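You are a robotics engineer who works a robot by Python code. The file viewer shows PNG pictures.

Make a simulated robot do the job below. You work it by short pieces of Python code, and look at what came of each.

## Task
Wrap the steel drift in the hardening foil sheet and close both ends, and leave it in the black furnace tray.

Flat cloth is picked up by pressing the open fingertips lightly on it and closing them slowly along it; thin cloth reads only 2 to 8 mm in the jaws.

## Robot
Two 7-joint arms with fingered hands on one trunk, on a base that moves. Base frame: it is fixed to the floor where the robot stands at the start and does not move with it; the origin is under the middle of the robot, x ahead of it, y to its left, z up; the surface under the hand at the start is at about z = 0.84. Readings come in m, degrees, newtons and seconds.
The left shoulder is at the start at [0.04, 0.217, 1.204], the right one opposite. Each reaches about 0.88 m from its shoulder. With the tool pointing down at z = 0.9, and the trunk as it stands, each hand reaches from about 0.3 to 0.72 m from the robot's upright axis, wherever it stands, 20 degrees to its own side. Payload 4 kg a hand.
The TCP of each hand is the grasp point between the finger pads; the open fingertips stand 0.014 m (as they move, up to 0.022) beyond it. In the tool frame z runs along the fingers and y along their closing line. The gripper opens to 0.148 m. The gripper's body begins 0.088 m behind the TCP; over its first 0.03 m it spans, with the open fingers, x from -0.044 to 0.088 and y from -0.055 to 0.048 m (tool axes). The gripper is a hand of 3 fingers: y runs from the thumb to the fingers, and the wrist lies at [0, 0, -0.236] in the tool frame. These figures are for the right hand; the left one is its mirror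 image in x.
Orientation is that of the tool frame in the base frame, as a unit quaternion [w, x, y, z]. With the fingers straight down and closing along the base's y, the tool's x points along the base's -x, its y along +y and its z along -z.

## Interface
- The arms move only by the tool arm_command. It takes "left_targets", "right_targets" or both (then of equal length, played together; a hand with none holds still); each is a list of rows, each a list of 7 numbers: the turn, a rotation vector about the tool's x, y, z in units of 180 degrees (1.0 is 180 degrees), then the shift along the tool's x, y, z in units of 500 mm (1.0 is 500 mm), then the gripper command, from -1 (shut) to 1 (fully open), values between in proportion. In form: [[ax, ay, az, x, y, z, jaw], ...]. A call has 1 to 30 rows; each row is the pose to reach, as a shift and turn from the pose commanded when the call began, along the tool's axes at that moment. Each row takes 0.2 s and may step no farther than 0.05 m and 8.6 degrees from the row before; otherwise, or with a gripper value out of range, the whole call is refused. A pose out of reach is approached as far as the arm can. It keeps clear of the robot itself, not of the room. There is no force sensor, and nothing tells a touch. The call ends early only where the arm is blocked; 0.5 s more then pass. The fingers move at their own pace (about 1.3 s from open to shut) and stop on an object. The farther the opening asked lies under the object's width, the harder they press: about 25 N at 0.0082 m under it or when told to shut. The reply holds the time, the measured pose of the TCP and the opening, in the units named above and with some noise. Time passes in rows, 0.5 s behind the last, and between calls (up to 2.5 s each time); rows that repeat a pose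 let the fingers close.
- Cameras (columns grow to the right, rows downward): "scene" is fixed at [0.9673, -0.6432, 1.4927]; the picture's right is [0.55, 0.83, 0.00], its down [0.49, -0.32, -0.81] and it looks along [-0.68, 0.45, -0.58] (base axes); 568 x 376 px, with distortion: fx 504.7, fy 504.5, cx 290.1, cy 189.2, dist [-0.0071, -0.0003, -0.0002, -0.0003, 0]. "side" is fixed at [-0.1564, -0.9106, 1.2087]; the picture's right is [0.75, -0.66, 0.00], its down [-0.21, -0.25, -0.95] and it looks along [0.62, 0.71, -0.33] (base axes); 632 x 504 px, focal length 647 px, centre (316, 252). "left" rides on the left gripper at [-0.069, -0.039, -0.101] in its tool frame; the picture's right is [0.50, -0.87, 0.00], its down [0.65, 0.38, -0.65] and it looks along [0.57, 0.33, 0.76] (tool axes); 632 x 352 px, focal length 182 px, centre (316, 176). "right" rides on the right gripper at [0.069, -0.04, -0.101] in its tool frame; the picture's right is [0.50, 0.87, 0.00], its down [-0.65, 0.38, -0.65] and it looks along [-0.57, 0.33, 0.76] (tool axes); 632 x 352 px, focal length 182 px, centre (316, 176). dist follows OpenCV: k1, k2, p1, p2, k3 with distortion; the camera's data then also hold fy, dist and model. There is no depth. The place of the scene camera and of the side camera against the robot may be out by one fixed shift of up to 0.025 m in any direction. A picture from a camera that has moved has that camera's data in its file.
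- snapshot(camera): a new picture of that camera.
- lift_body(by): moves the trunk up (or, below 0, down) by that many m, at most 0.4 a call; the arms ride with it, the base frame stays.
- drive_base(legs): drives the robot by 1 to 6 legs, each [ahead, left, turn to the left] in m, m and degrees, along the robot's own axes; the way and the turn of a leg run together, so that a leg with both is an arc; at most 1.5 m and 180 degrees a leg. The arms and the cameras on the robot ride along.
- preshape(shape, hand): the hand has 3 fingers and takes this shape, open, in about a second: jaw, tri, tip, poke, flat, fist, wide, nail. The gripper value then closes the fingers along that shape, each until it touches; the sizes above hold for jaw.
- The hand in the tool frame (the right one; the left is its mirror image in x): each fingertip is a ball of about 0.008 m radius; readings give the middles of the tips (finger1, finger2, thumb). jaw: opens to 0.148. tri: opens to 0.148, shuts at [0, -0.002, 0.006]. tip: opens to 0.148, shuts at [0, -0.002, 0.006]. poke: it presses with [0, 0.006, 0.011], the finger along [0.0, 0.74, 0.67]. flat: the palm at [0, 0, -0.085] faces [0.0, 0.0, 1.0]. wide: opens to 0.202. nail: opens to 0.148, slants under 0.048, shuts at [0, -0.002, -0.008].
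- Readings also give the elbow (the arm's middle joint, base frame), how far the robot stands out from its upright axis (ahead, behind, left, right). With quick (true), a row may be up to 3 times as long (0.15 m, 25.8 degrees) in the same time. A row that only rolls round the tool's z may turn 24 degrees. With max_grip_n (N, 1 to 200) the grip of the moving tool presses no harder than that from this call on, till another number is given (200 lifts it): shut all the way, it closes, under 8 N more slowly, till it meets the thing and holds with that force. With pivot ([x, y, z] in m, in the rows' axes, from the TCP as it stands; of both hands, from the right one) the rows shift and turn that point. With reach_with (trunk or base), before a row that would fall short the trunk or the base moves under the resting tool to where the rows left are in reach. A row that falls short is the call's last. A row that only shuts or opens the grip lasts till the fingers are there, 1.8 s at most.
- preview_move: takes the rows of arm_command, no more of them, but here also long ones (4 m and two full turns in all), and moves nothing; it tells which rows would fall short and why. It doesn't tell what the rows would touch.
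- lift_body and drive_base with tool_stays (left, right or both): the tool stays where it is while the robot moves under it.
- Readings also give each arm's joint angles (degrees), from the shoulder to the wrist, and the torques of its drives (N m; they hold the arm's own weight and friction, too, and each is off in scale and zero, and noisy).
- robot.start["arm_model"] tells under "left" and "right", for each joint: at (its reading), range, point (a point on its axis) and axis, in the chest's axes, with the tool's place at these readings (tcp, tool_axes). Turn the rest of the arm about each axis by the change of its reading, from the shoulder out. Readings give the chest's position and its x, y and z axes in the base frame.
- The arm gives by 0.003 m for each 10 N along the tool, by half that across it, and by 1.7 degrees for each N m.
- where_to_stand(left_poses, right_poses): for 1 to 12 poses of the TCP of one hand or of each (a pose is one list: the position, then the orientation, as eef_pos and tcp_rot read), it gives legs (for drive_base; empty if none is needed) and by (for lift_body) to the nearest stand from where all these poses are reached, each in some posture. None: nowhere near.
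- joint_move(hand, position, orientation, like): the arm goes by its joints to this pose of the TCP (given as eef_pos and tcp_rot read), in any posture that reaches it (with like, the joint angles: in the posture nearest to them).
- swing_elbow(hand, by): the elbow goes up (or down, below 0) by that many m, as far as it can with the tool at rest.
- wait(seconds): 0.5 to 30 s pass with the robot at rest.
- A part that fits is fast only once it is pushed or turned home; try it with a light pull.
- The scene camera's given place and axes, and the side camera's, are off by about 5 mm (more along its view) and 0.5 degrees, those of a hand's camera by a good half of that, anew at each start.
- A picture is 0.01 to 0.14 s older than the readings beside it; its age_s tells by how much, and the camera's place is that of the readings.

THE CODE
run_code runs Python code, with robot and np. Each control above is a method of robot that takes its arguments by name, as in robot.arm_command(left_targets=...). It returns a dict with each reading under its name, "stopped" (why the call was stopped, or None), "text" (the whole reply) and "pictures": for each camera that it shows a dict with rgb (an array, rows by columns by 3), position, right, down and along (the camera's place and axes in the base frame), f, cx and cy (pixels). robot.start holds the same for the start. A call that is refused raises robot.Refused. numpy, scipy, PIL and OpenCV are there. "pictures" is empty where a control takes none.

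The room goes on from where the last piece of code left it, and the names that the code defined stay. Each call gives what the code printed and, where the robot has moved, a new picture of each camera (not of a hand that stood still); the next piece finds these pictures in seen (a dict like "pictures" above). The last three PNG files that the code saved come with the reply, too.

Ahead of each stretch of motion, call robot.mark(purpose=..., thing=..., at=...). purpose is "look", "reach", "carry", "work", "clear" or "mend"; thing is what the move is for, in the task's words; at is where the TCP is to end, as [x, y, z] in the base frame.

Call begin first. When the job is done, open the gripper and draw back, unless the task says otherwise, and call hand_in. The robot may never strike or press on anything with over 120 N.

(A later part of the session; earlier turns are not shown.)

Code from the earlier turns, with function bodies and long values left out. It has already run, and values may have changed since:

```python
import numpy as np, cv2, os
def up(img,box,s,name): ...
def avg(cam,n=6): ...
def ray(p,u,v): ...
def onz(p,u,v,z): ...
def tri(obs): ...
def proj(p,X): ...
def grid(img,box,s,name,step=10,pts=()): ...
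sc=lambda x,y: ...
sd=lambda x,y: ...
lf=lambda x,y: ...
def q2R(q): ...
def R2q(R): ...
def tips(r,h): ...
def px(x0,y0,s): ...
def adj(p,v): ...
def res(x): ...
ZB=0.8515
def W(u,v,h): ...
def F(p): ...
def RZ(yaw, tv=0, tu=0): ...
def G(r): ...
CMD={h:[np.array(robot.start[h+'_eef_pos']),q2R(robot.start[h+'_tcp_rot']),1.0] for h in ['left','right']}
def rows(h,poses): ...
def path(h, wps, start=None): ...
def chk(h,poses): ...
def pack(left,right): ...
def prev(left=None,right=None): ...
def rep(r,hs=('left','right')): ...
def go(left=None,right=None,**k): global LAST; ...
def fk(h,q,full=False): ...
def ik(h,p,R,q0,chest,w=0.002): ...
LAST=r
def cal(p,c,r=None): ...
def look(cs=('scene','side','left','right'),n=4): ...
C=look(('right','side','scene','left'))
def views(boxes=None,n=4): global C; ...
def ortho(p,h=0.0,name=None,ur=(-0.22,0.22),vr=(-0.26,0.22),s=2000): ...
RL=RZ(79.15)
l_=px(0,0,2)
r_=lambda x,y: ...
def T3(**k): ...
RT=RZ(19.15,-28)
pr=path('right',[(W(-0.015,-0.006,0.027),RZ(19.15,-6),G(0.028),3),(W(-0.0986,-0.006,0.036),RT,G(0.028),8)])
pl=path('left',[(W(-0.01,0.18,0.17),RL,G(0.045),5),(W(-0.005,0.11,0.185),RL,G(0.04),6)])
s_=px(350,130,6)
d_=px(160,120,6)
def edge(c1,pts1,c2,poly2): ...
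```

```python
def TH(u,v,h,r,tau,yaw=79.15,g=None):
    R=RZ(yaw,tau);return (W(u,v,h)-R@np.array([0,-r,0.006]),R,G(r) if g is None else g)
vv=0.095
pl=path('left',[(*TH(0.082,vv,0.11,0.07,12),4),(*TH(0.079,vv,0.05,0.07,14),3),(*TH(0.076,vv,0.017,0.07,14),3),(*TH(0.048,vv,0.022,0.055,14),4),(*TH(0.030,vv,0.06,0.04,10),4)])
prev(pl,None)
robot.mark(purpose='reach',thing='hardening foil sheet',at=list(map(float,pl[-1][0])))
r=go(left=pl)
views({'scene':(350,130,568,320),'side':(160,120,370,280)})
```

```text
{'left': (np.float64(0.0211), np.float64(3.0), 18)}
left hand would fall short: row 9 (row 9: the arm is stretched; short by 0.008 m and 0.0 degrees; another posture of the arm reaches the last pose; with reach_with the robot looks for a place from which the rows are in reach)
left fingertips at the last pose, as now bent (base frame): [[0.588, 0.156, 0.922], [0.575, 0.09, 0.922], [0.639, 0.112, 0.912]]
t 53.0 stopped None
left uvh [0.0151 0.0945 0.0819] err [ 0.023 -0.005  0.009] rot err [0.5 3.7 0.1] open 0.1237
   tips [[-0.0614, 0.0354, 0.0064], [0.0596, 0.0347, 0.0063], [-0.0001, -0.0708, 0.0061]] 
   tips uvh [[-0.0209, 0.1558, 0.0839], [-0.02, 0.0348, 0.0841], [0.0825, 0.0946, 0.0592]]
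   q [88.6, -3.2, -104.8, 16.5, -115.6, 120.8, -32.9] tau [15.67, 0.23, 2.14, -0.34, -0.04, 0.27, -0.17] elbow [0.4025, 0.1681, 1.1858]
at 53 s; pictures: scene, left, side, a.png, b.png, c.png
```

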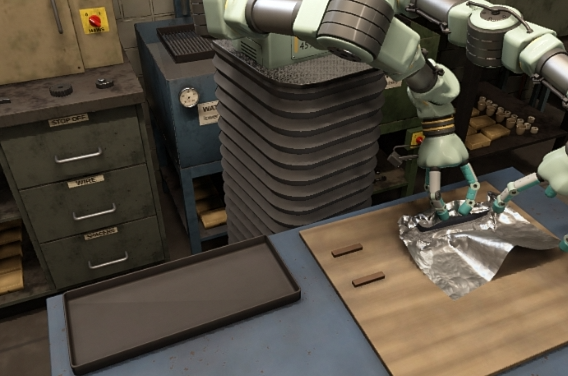

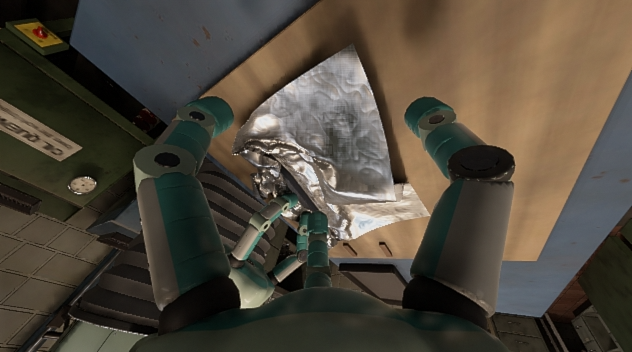

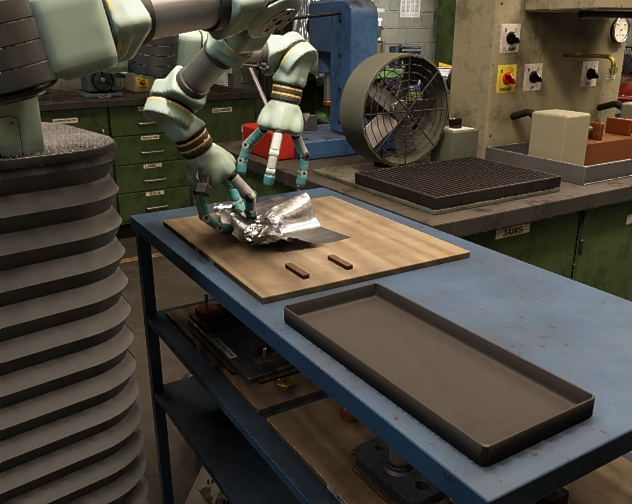

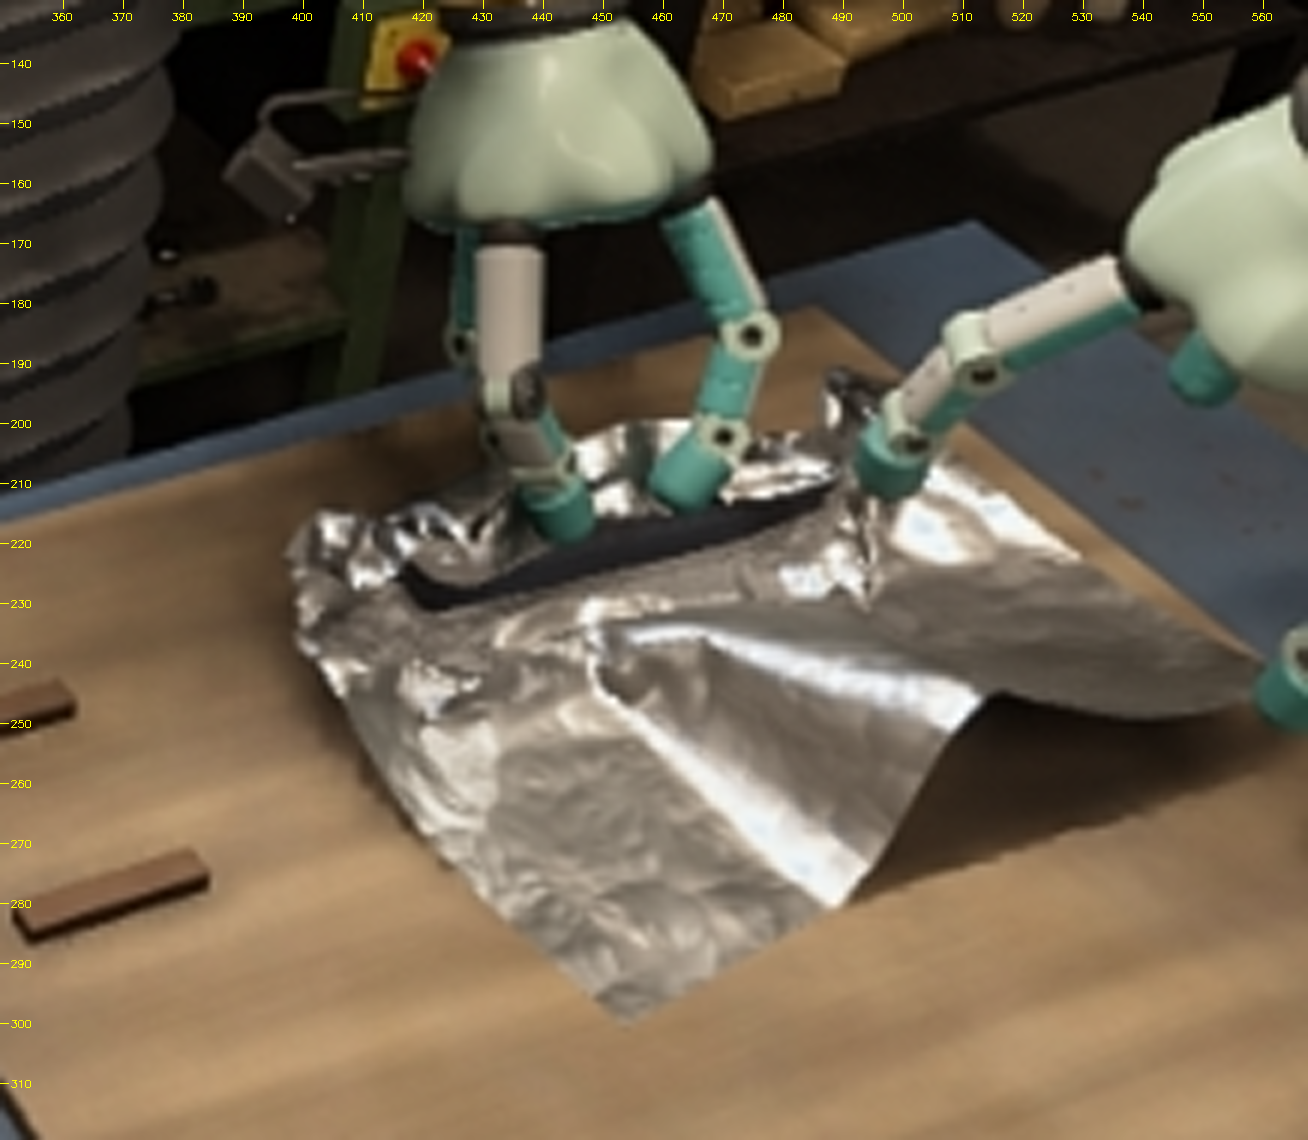

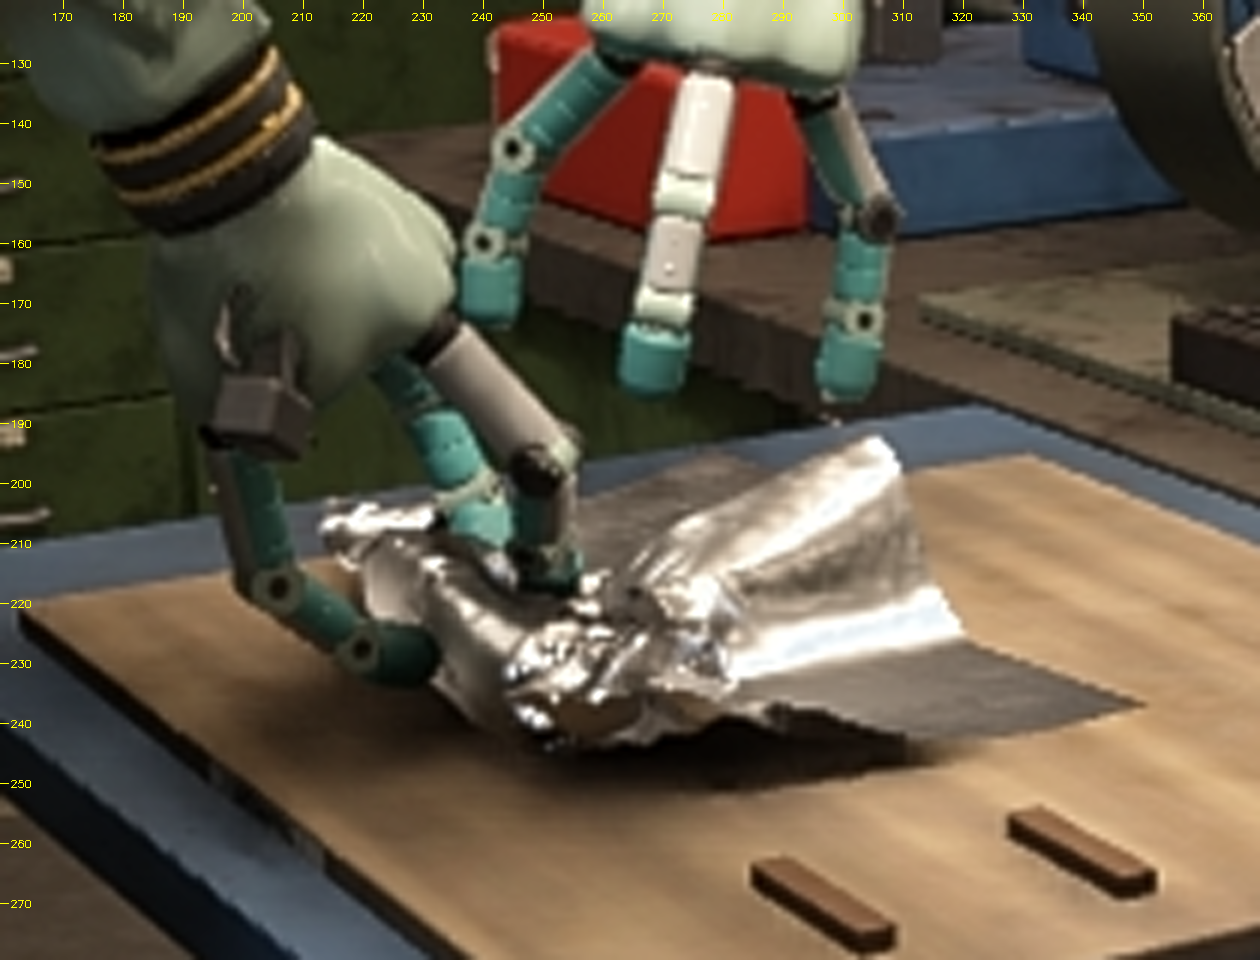

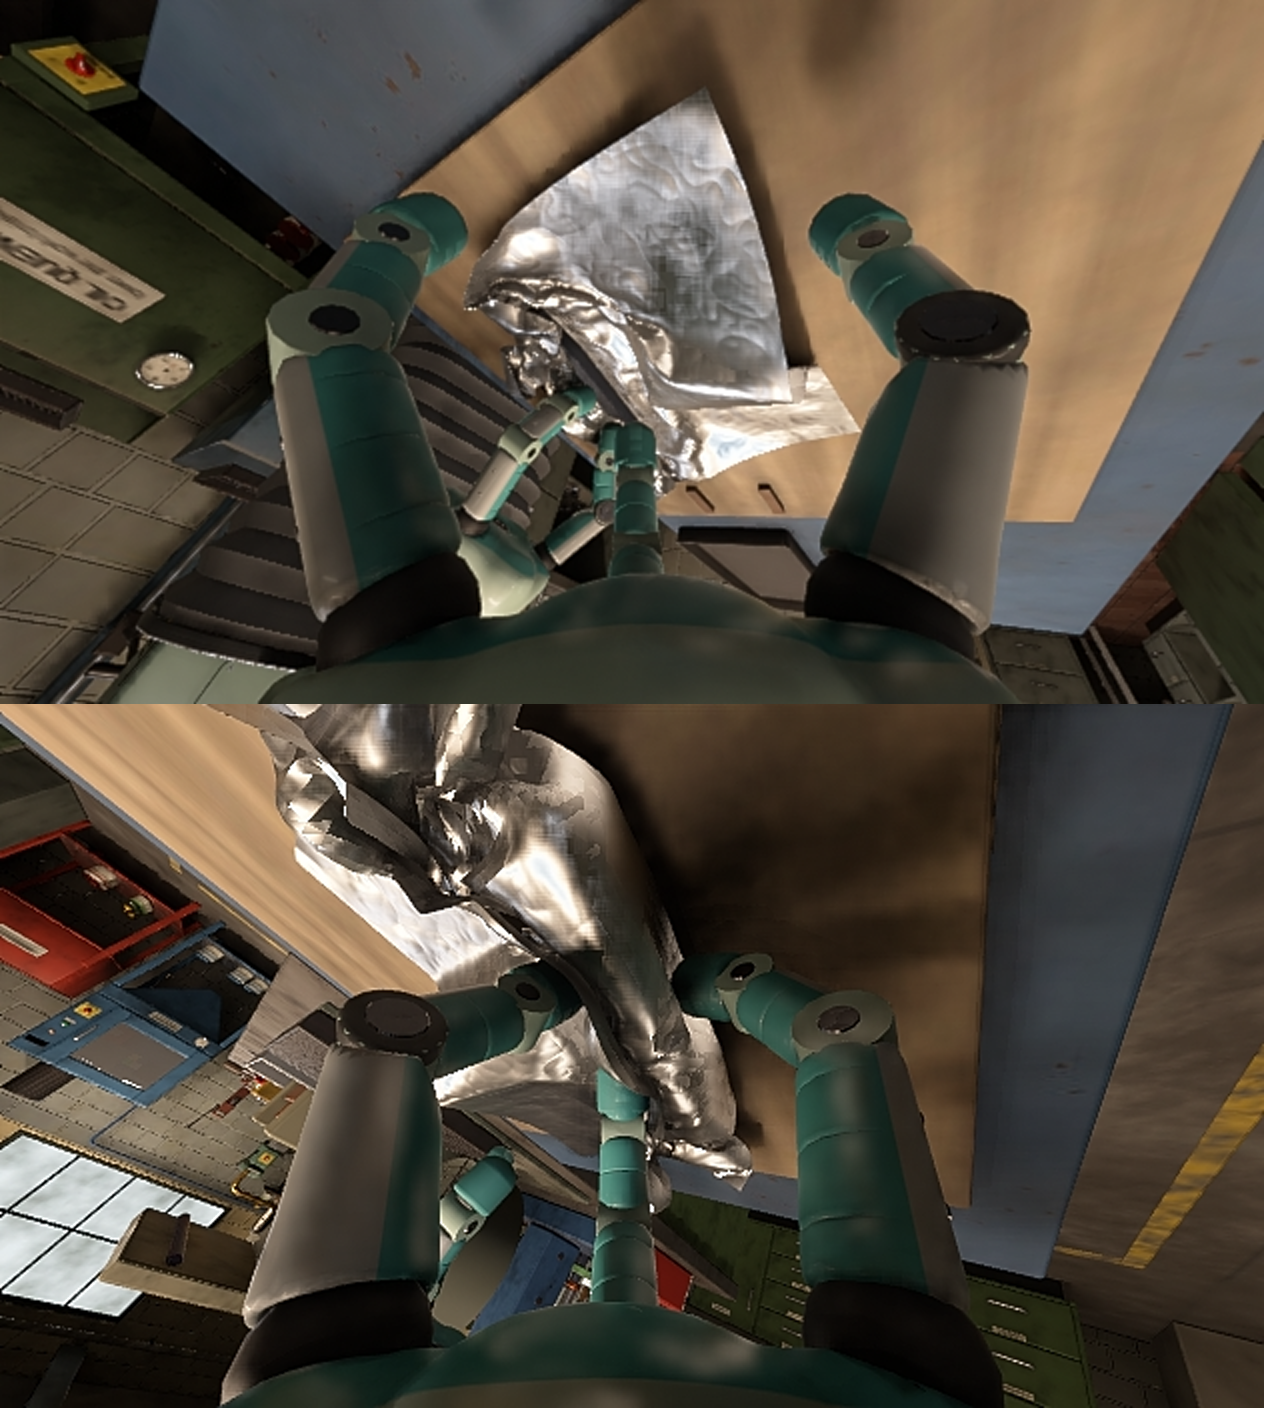

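```python
print(LAST['text'])
print('FL',T3(left=(706,87),side=(715,455)))
edge('scene',[(1240,706),(1200,716),(1150,719),(1100,714),(1040,700)],'left',[(706,87),(728,140),(750,200),(768,270),(782,340),(790,400)])
CMD['left']=[np.array(LAST['left_eef_pos']),q2R(LAST['left_tcp_rot']),G(0.07)]
def pv(**k):
    kw,pp=pack(k.get('left'),k.get('right'));t=robot.preview_move(**kw)['text'];print({h:chk(h,x) for h,x in pp.items()},t);return 'every row is in reach' in t
vv=0.085
for tau in (10,8):
    pl=path('left',[(*TH(0.075,vv,0.035,0.075,tau),2),(*TH(0.073,vv,0.0125,0.075,tau),2),(*TH(0.046,vv,0.015,0.062,tau+2),4),(*TH(0.032,vv,0.055,0.045,tau+2),4)])
    pv(left=pl)
```

```text
time_s: 53.0
left_eef_pos: [0.6238, 0.1145, 0.9334]
left_tcp_rot: [-0.077, -0.633, 0.765, 0.091]
left_opening: 0.1237
left_shape: jaw
left_fingertips: [[-0.0614, 0.0354, 0.0064], [0.0596, 0.0347, 0.0063], [-0.0001, -0.0708, 0.0061]]
left_joint angles: [88.6, -3.2, -104.8, 16.5, -115.6, 120.8, -32.9]
left_joint torques: [15.67, 0.23, 2.14, -0.34, -0.04, 0.27, -0.17]
left_elbow: [0.4025, 0.1681, 1.1858]
left hand out of reach, approached as far as the arm can: row 7 (row 7: the arm is stretched; short by 0.009 m and 1.0 degrees)
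right_eef_pos: [0.4925, 0.037, 0.8895]
right_tcp_rot: [0.228, -0.16, 0.956, -0.085]
right_opening: 0.0333
right_shape: jaw
right_fingertips: [[0.0227, 0.0136, 0.007], [-0.022, 0.0109, 0.0058], [-0.0009, -0.0241, 0.0057]]
right_joint angles: [102.3, -4.0, -124.7, 104.4, -136.4, 80.3, 165.4]
right_joint torques: [13.9, 0.16, 5.13, 0.6, 0.04, -0.02, 0.07]
right_elbow: [0.3987, -0.1679, 1.2649]
left joints allow a turn about the tool's z of: [140.0, -200.0]
trunk travel left (down, up): [-0.375, 0.131]
robot x, y, heading: [0.0031, 0.003, 0.0]
stands out: [0.738, 0.276, 0.276, 0.278]
chest position: [0.0064, 0.0008, 1.2021]
chest axes: [[1.0, 0.0, -0.0054], [0.0, 1.0, -0.0004], [0.0054, 0.0004, 1.0]]
FL (array([0.0582, 0.1398, 0.0256]), [0.0001, 0.0001])
(1240, 706) [0.0597 0.1088 0.0293] [0.0, 0.0]
(1200, 716) [0.0594 0.0928 0.0306] [0.0, 0.0]
(1150, 719) [0.0583 0.0727 0.0354] [0.0001, 0.0001]
(1100, 714) [0.0566 0.0524 0.0431] [0.0001, 0.0001]
(1040, 700) [0.0538 0.0285 0.0545] [0.0001, 0.0001]
{'left': (np.float64(0.0181), np.float64(1.8), 12)} every row is in reach
left fingertips at the last pose, as now bent (base frame): [[0.571, 0.177, 0.924], [0.548, 0.058, 0.924], [0.66, 0.098, 0.902]]
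{'left': (np.float64(0.0196), np.float64(2.8), 12)} every row is in reach
left fingertips at the last pose, as now bent (base frame): [[0.57, 0.177, 0.921], [0.547, 0.058, 0.921], [0.66, 0.098, 0.903]]
at 53 s; pictures: scene, side
```

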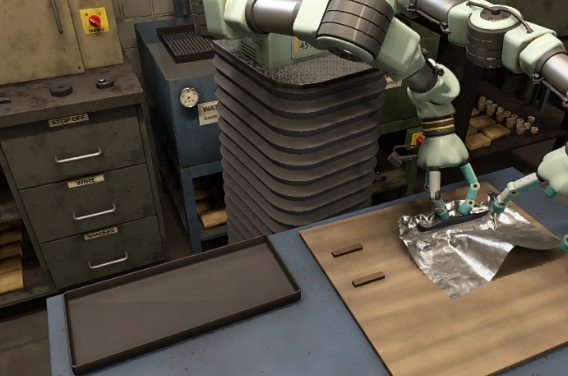

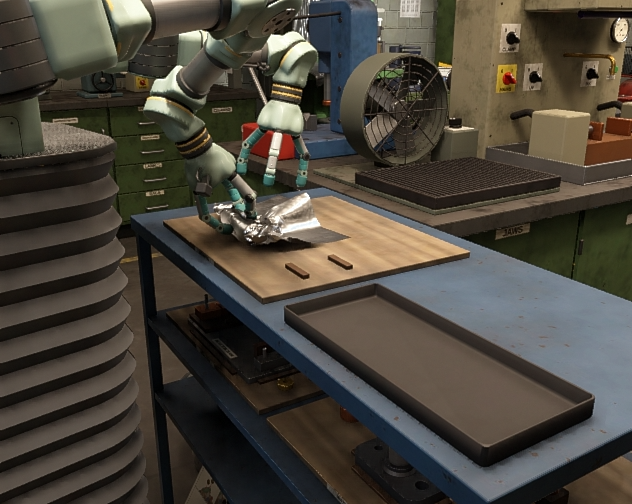

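```python
vv=0.088
pl=path('left',[(*TH(0.075,vv,0.035,0.075,10),2),(*TH(0.073,vv,0.018,0.075,10),1)])
if pv(left=pl): r=go(left=pl)
```

```text
{'left': (np.float64(0.0171), np.float64(1.8), 3)} every row is in reach
left fingertips at the last pose, as now bent (base frame): [[0.582, 0.178, 0.889], [0.559, 0.059, 0.889], [0.672, 0.099, 0.871]]
t 54.9 stopped None
left uvh [-0.0023  0.0868  0.0383] err [-0.0027 -0.0007  0.0014] rot err [-0.1 -0.3  0. ] open 0.1327
   tips [[-0.0649, 0.0376, 0.006], [0.0648, 0.0376, 0.0064], [-0.0001, -0.0747, 0.006]] 
   tips uvh [[-0.0404, 0.1517, 0.0387], [-0.0405, 0.022, 0.0383], [0.0703, 0.087, 0.0198]]
   q [85.6, 9.4, -98.6, 47.0, -116.8, 107.5, -7.9] tau [14.96, 1.38, 6.25, 0.35, -0.05, 0.03, -0.08] elbow [0.4045, 0.2488, 1.1703]
at 55 s; pictures: scene, left, side
```

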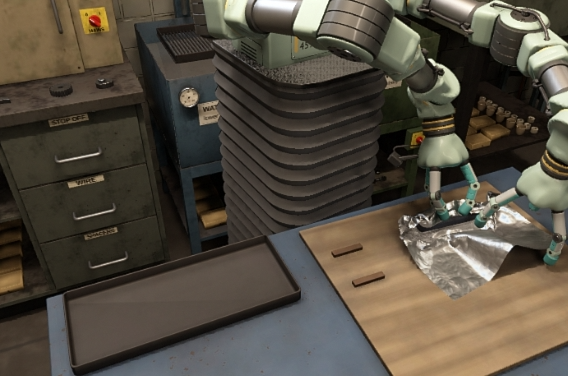

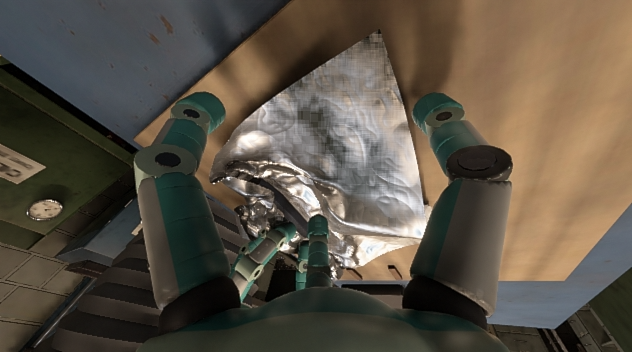

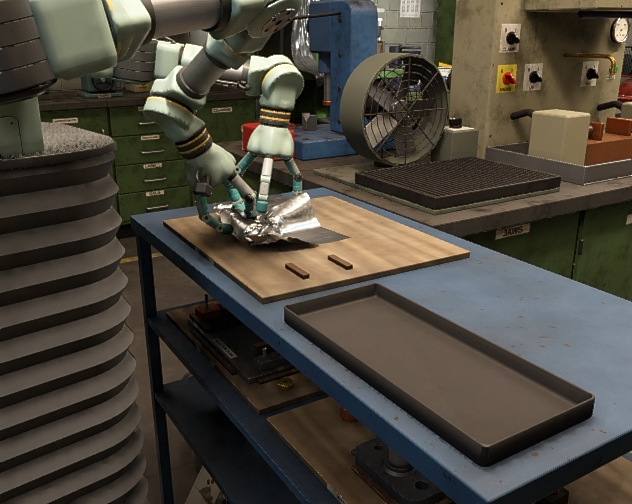

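```python
CMD['left'][0]=CMD['left'][0]+np.array([-0.0025,-0.0005,0.0012])
pl=path('left',[(*TH(0.068,vv,0.0115,0.07,11),2),(*TH(0.045,vv,0.013,0.052,13),4),(*TH(0.037,vv,0.04,0.044,13),3),(*TH(0.026,vv,0.065,0.037,11),3)])
if pv(left=pl):
    r=go(left=pl)
    views({'scene':(350,130,568,320),'side':(160,120,370,280)})
```

```text
{'left': (np.float64(0.0104), np.float64(0.7), 12)} every row is in reach
left fingertips at the last pose, as now bent (base frame): [[0.574, 0.185, 0.93], [0.55, 0.057, 0.93], [0.67, 0.1, 0.909]]
t 58.3 stopped None
left uvh [-0.0101  0.0892  0.0774] err [-0.0007  0.0014 -0.0005] rot err [-0.2 -0.1 -0.1] open 0.0581
   tips [[-0.0315, 0.018, 0.0063], [0.032, 0.0187, 0.0061], [0.0, -0.0377, 0.0063]] 
   tips uvh [[-0.029, 0.1207, 0.0745], [-0.0297, 0.0572, 0.075], [0.0257, 0.0891, 0.0641]]
   q [89.8, 11.1, -99.5, 51.1, -115.7, 112.0, -8.0] tau [15.94, 1.42, 6.56, -0.12, 0.06, 0.3, -0.15] elbow [0.4052, 0.2588, 1.1982]
at 58 s; pictures: scene, left, side, a.png, b.png, c.png
```

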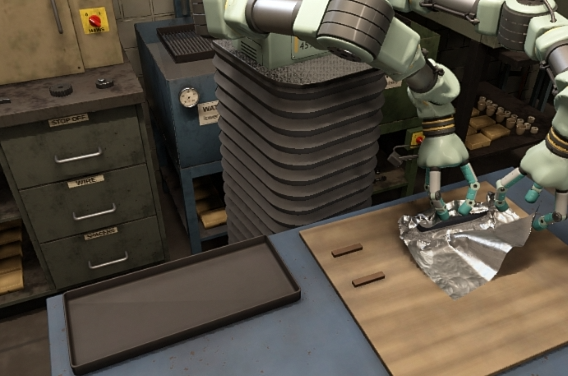

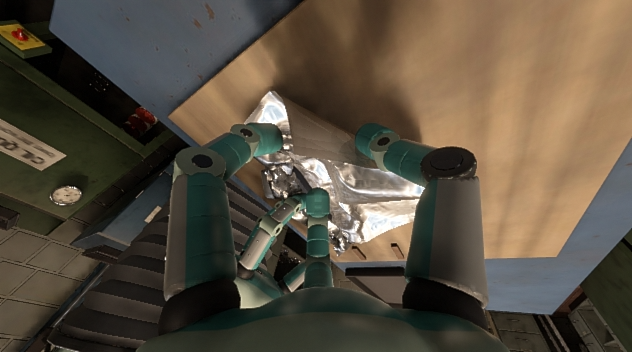

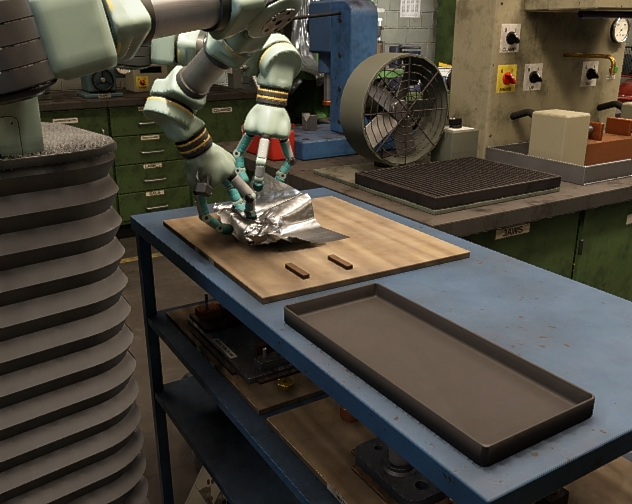

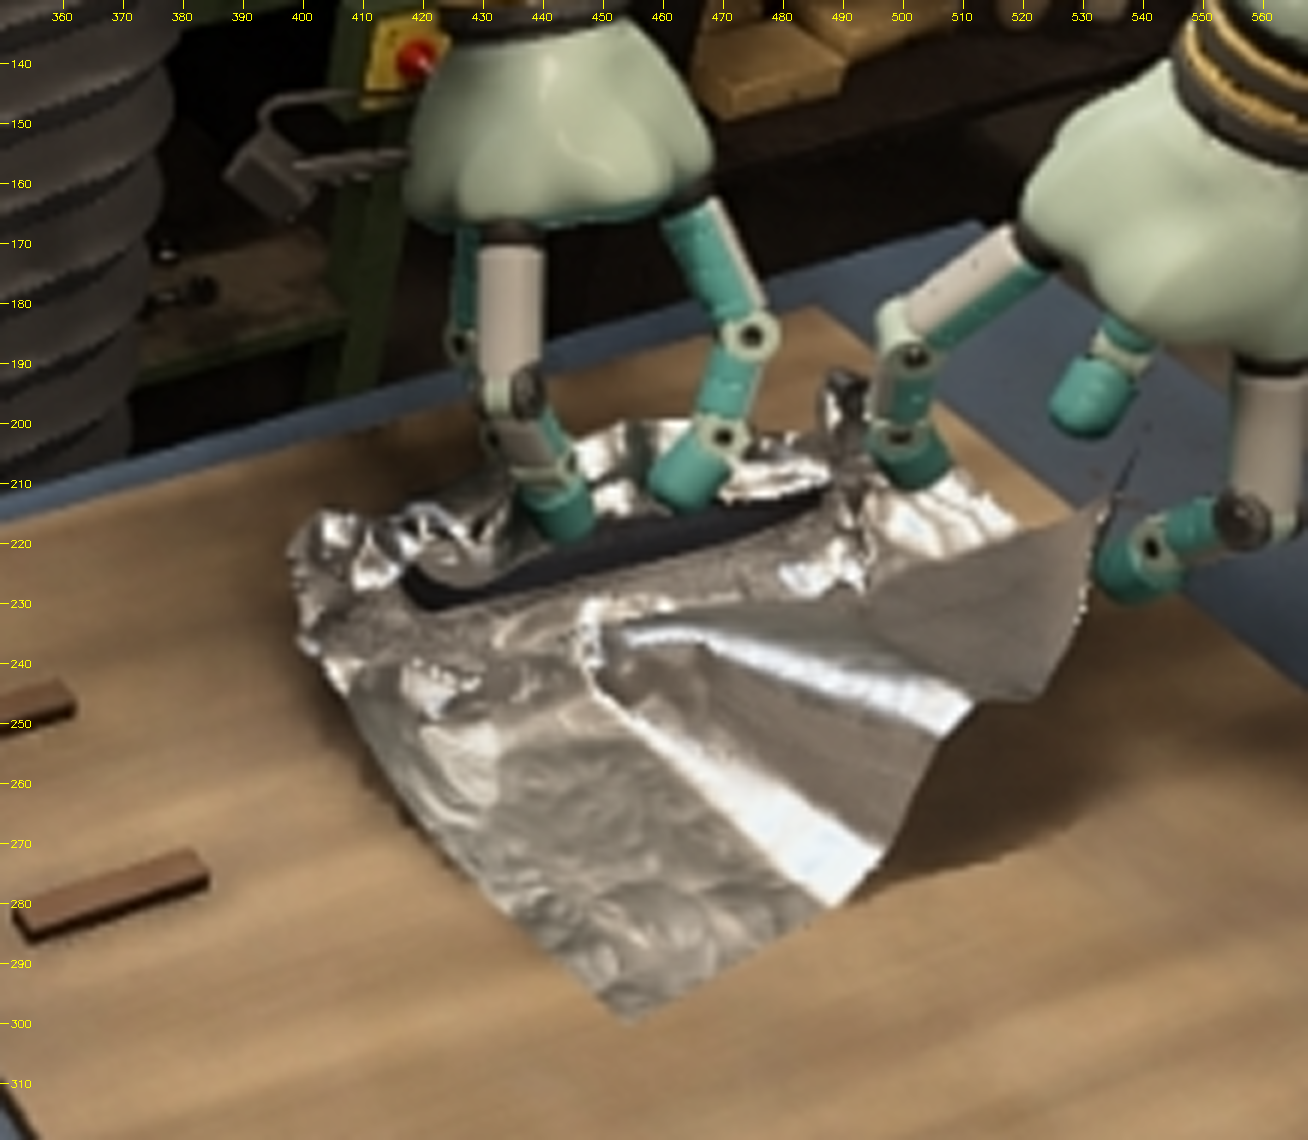

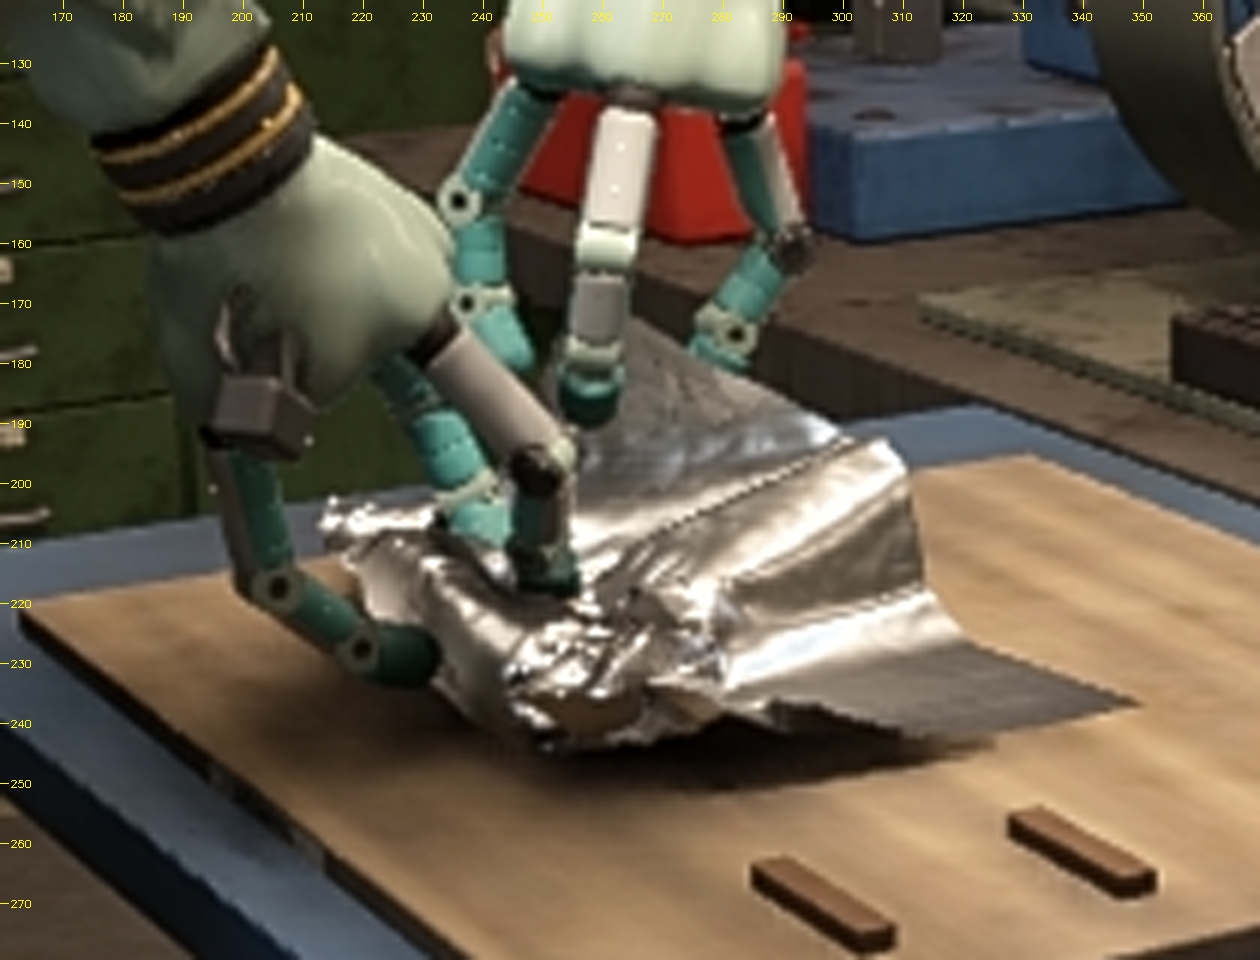

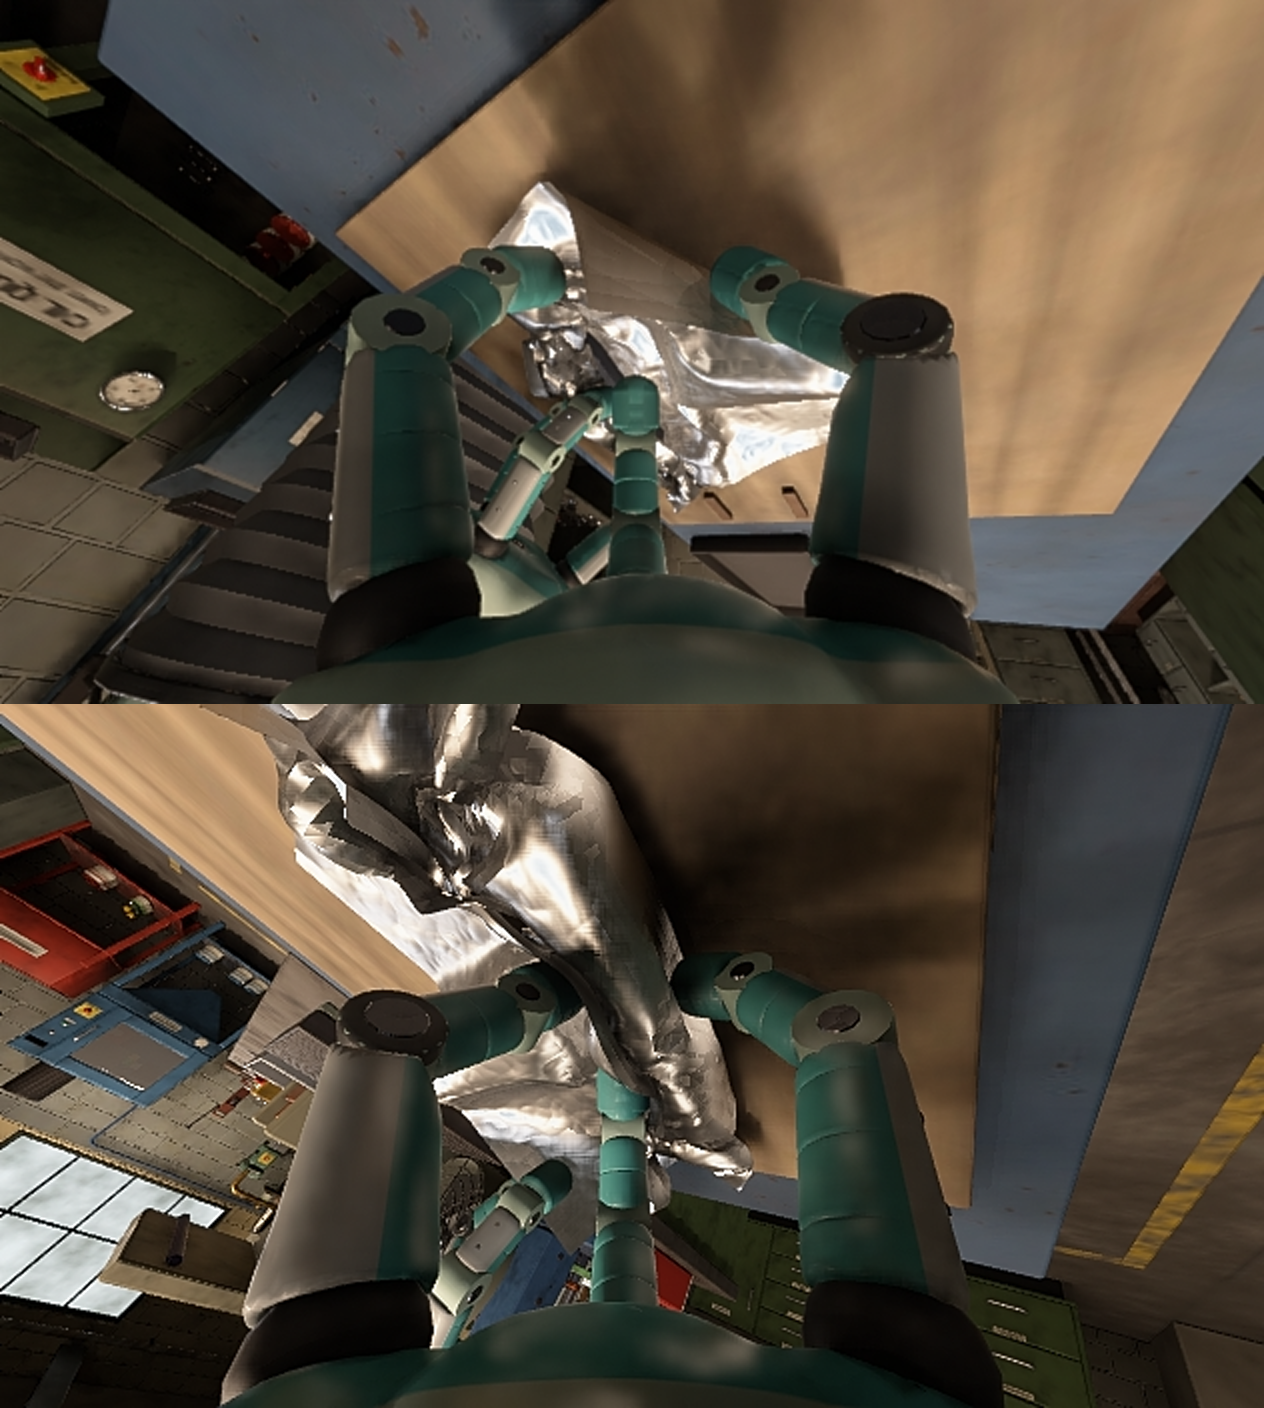

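```python
print('FL',T3(side=(615,308),scene=(1140,440)),T3(left=(578,302),scene=(1140,440)))
edge('scene',[(1110,510),(1090,580),(1070,640),(1040,695),(975,703),(940,737)],'side',[(615,308),(690,345),(750,378),(800,410),(842,437),(885,440),(905,470),(925,590)])
print('left valley',F(onz(C['left'],*l_(543,180),ZB+0.003)))
grid(C['left']['rgb'],(230,70,450,260),6,'a.png',10,[proj(C['left'],x) for x in tips(LAST,'left')])
```

```text
FL (array([0.0026, 0.1018, 0.0917]), [0.0, 0.0]) (array([-0.0099,  0.1141,  0.0842]), [0.0044, 0.0044])
(1110, 510) [0.0173 0.0793 0.0824] [0.0001, 0.0001]
(1090, 580) [0.0321 0.0612 0.0723] [0.0001, 0.0001]
(1070, 640) [0.0431 0.0466 0.063 ] [0.0, 0.0]
(1040, 695) [0.0533 0.0283 0.0562] [0.0, 0.0]
(975, 703) [0.0518 0.0044 0.0603] [0.0, 0.0]
(940, 737) [ 0.0529 -0.0066  0.0517] [0.0001, 0.0001]
left valley [-0.0472  0.1346  0.003 ]
at 58 s; pictures: a.png
```

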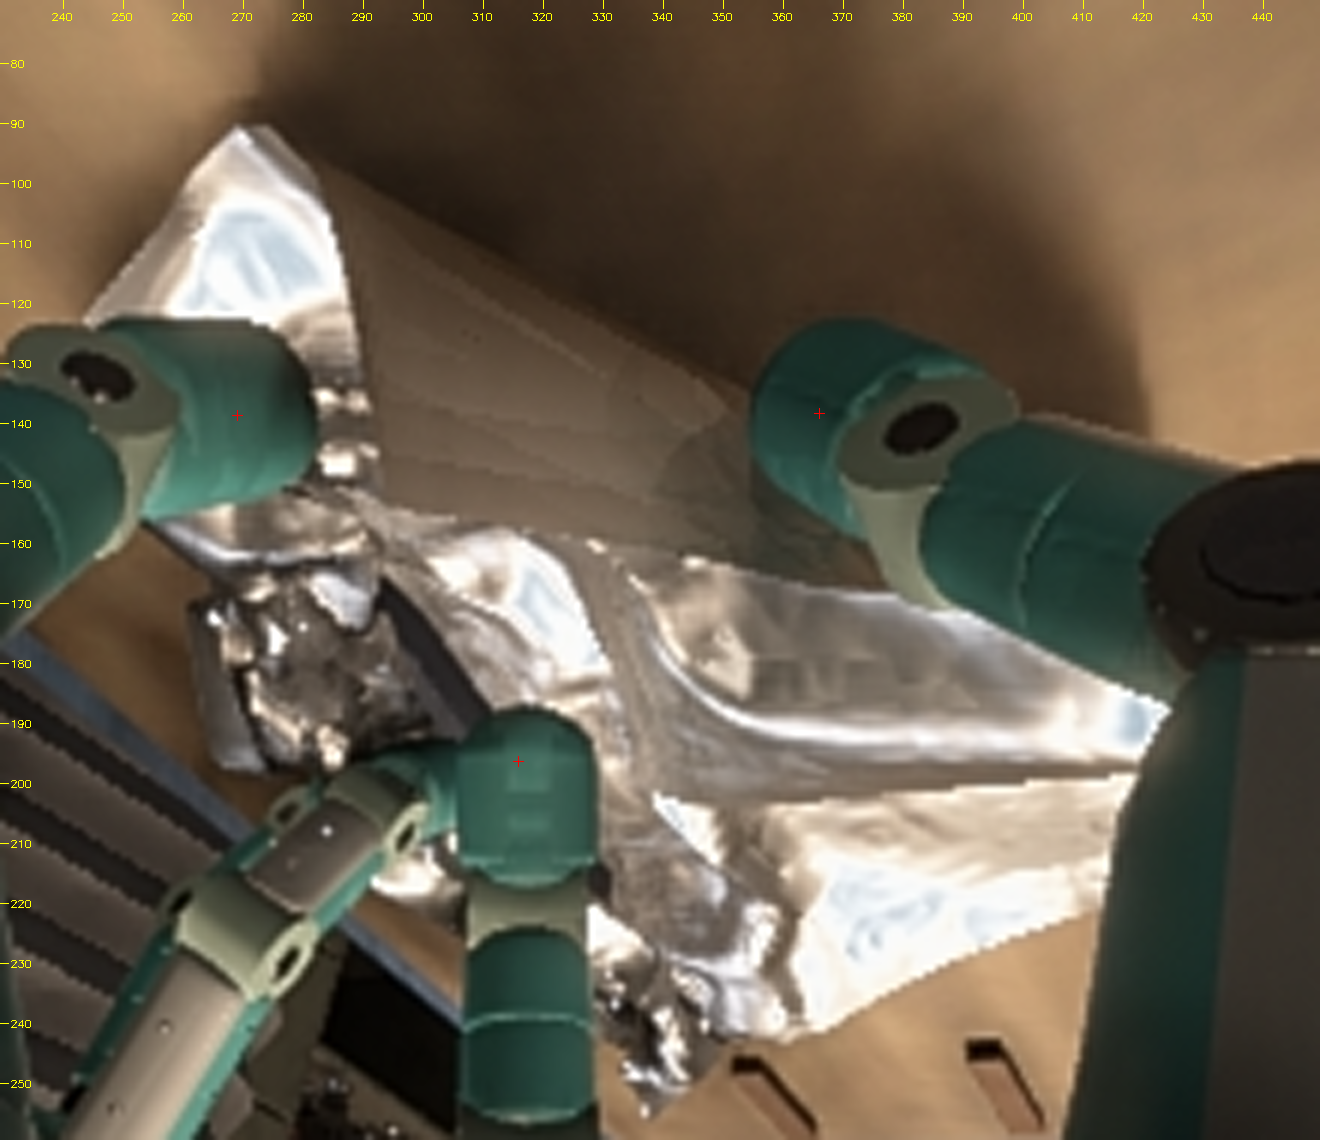

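```python
Rk=RZ(90,6)
pl=path('left',[(W(0.004,0.087,0.073),RZ(86,8),G(0.022),3),(W(0.010,0.086,0.072),Rk,-1,3),(W(0.010,0.086,0.072),Rk,-1,1)])
robot.mark(purpose='reach',thing='hardening foil sheet',at=list(map(float,W(0.010,0.086,0.072))))
if pv(left=pl): r=go(left=pl)
pl=path('left',[(W(-0.002,0.105,0.085),RZ(85,3),-1,3),(W(-0.025,0.122,0.112),RL,-1,5)])
pr=path('right',[(W(-0.087,-0.006,0.026),RZ(19.15,5),G(0.028),8)])
robot.mark(purpose='work',thing='hardening foil sheet',at=list(map(float,W(-0.025,0.122,0.112))))
if pv(left=pl,right=pr):
    r=go(pl,pr)
    views({'scene':(350,130,568,320),'side':(160,120,370,280)})
```

```text
{'left': (np.float64(0.0057), np.float64(2.5), 7)} every row is in reach
left fingertips at the last pose, as now bent (base frame): [[0.598, 0.14, 0.919], [0.598, 0.076, 0.918], [0.653, 0.108, 0.913]]
t 60.5 stopped None
left uvh [0.0106 0.0867 0.071 ] err [ 0.0007  0.0005 -0.001 ] rot err [-0.2  0.  -0.1] open 0.0
   tips [[-0.0066, 0.0041, 0.0075], [0.0082, 0.0043, 0.0069], [-0.0004, -0.0106, 0.0072]] 
   tips uvh [[0.0046, 0.0924, 0.0641], [0.0072, 0.0778, 0.0645], [0.0202, 0.089, 0.0628]]
   q [88.5, 11.2, -96.8, 51.2, -118.1, 107.2, 5.5] tau [15.15, 1.07, 5.9, -0.25, -0.02, 0.02, -0.15] elbow [0.4059, 0.26, 1.1932]
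{'left': (np.float64(0.0091), np.float64(1.9), 8), 'right': (np.float64(0.0019), np.float64(4.1), 8)} every row is in reach
left fingertips at the last pose, as now bent (base frame): [[0.587, 0.158, 0.955], [0.584, 0.144, 0.955], [0.598, 0.149, 0.955]]
right fingertips at the last pose, as now bent (base frame): [[0.479, 0.041, 0.873], [0.52, 0.053, 0.87], [0.512, 0.013, 0.87]]
t 63.1 stopped None
left uvh [-0.0265  0.1226  0.1114] err [-0.0014  0.0009 -0.0006] rot err [-0.4 -0.2 -0. ] open 0.0
   tips [[-0.0042, 0.0048, 0.0073], [0.0041, 0.0043, 0.0082], [0.0004, -0.0064, 0.0071]] 
   tips uvh [[-0.0313, 0.1268, 0.104], [-0.0308, 0.1185, 0.1032], [-0.0201, 0.1222, 0.1043]]
   q [92.7, 25.5, -95.1, 76.6, -119.6, 104.2, 7.5] tau [15.24, 2.19, 8.3, -0.56, -0.6, -0.06, -0.25] elbow [0.3793, 0.3497, 1.2171]
right uvh [-0.0874 -0.0065  0.0289] err [-0.0005 -0.0005  0.0029] rot err [ 0.1  0.  -0.1] open 0.0343
   tips [[0.0269, 0.0164, 0.0084], [-0.022, 0.0096, 0.0057], [-0.0009, -0.0241, 0.0057]] 
   tips uvh [[-0.1195, -0.0057, 0.0233], [-0.0736, 0.0127, 0.022], [-0.0752, -0.027, 0.0221]]
   q [92.8, 3.1, -111.7, 76.5, -100.8, 83.4, 116.7] tau [15.3, -2.07, 5.32, 0.42, 0.38, 0.35, 0.09] elbow [0.4049, -0.2072, 1.2102]
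at 64 s; pictures: scene, right, left, side, a.png, b.png, c.png
```

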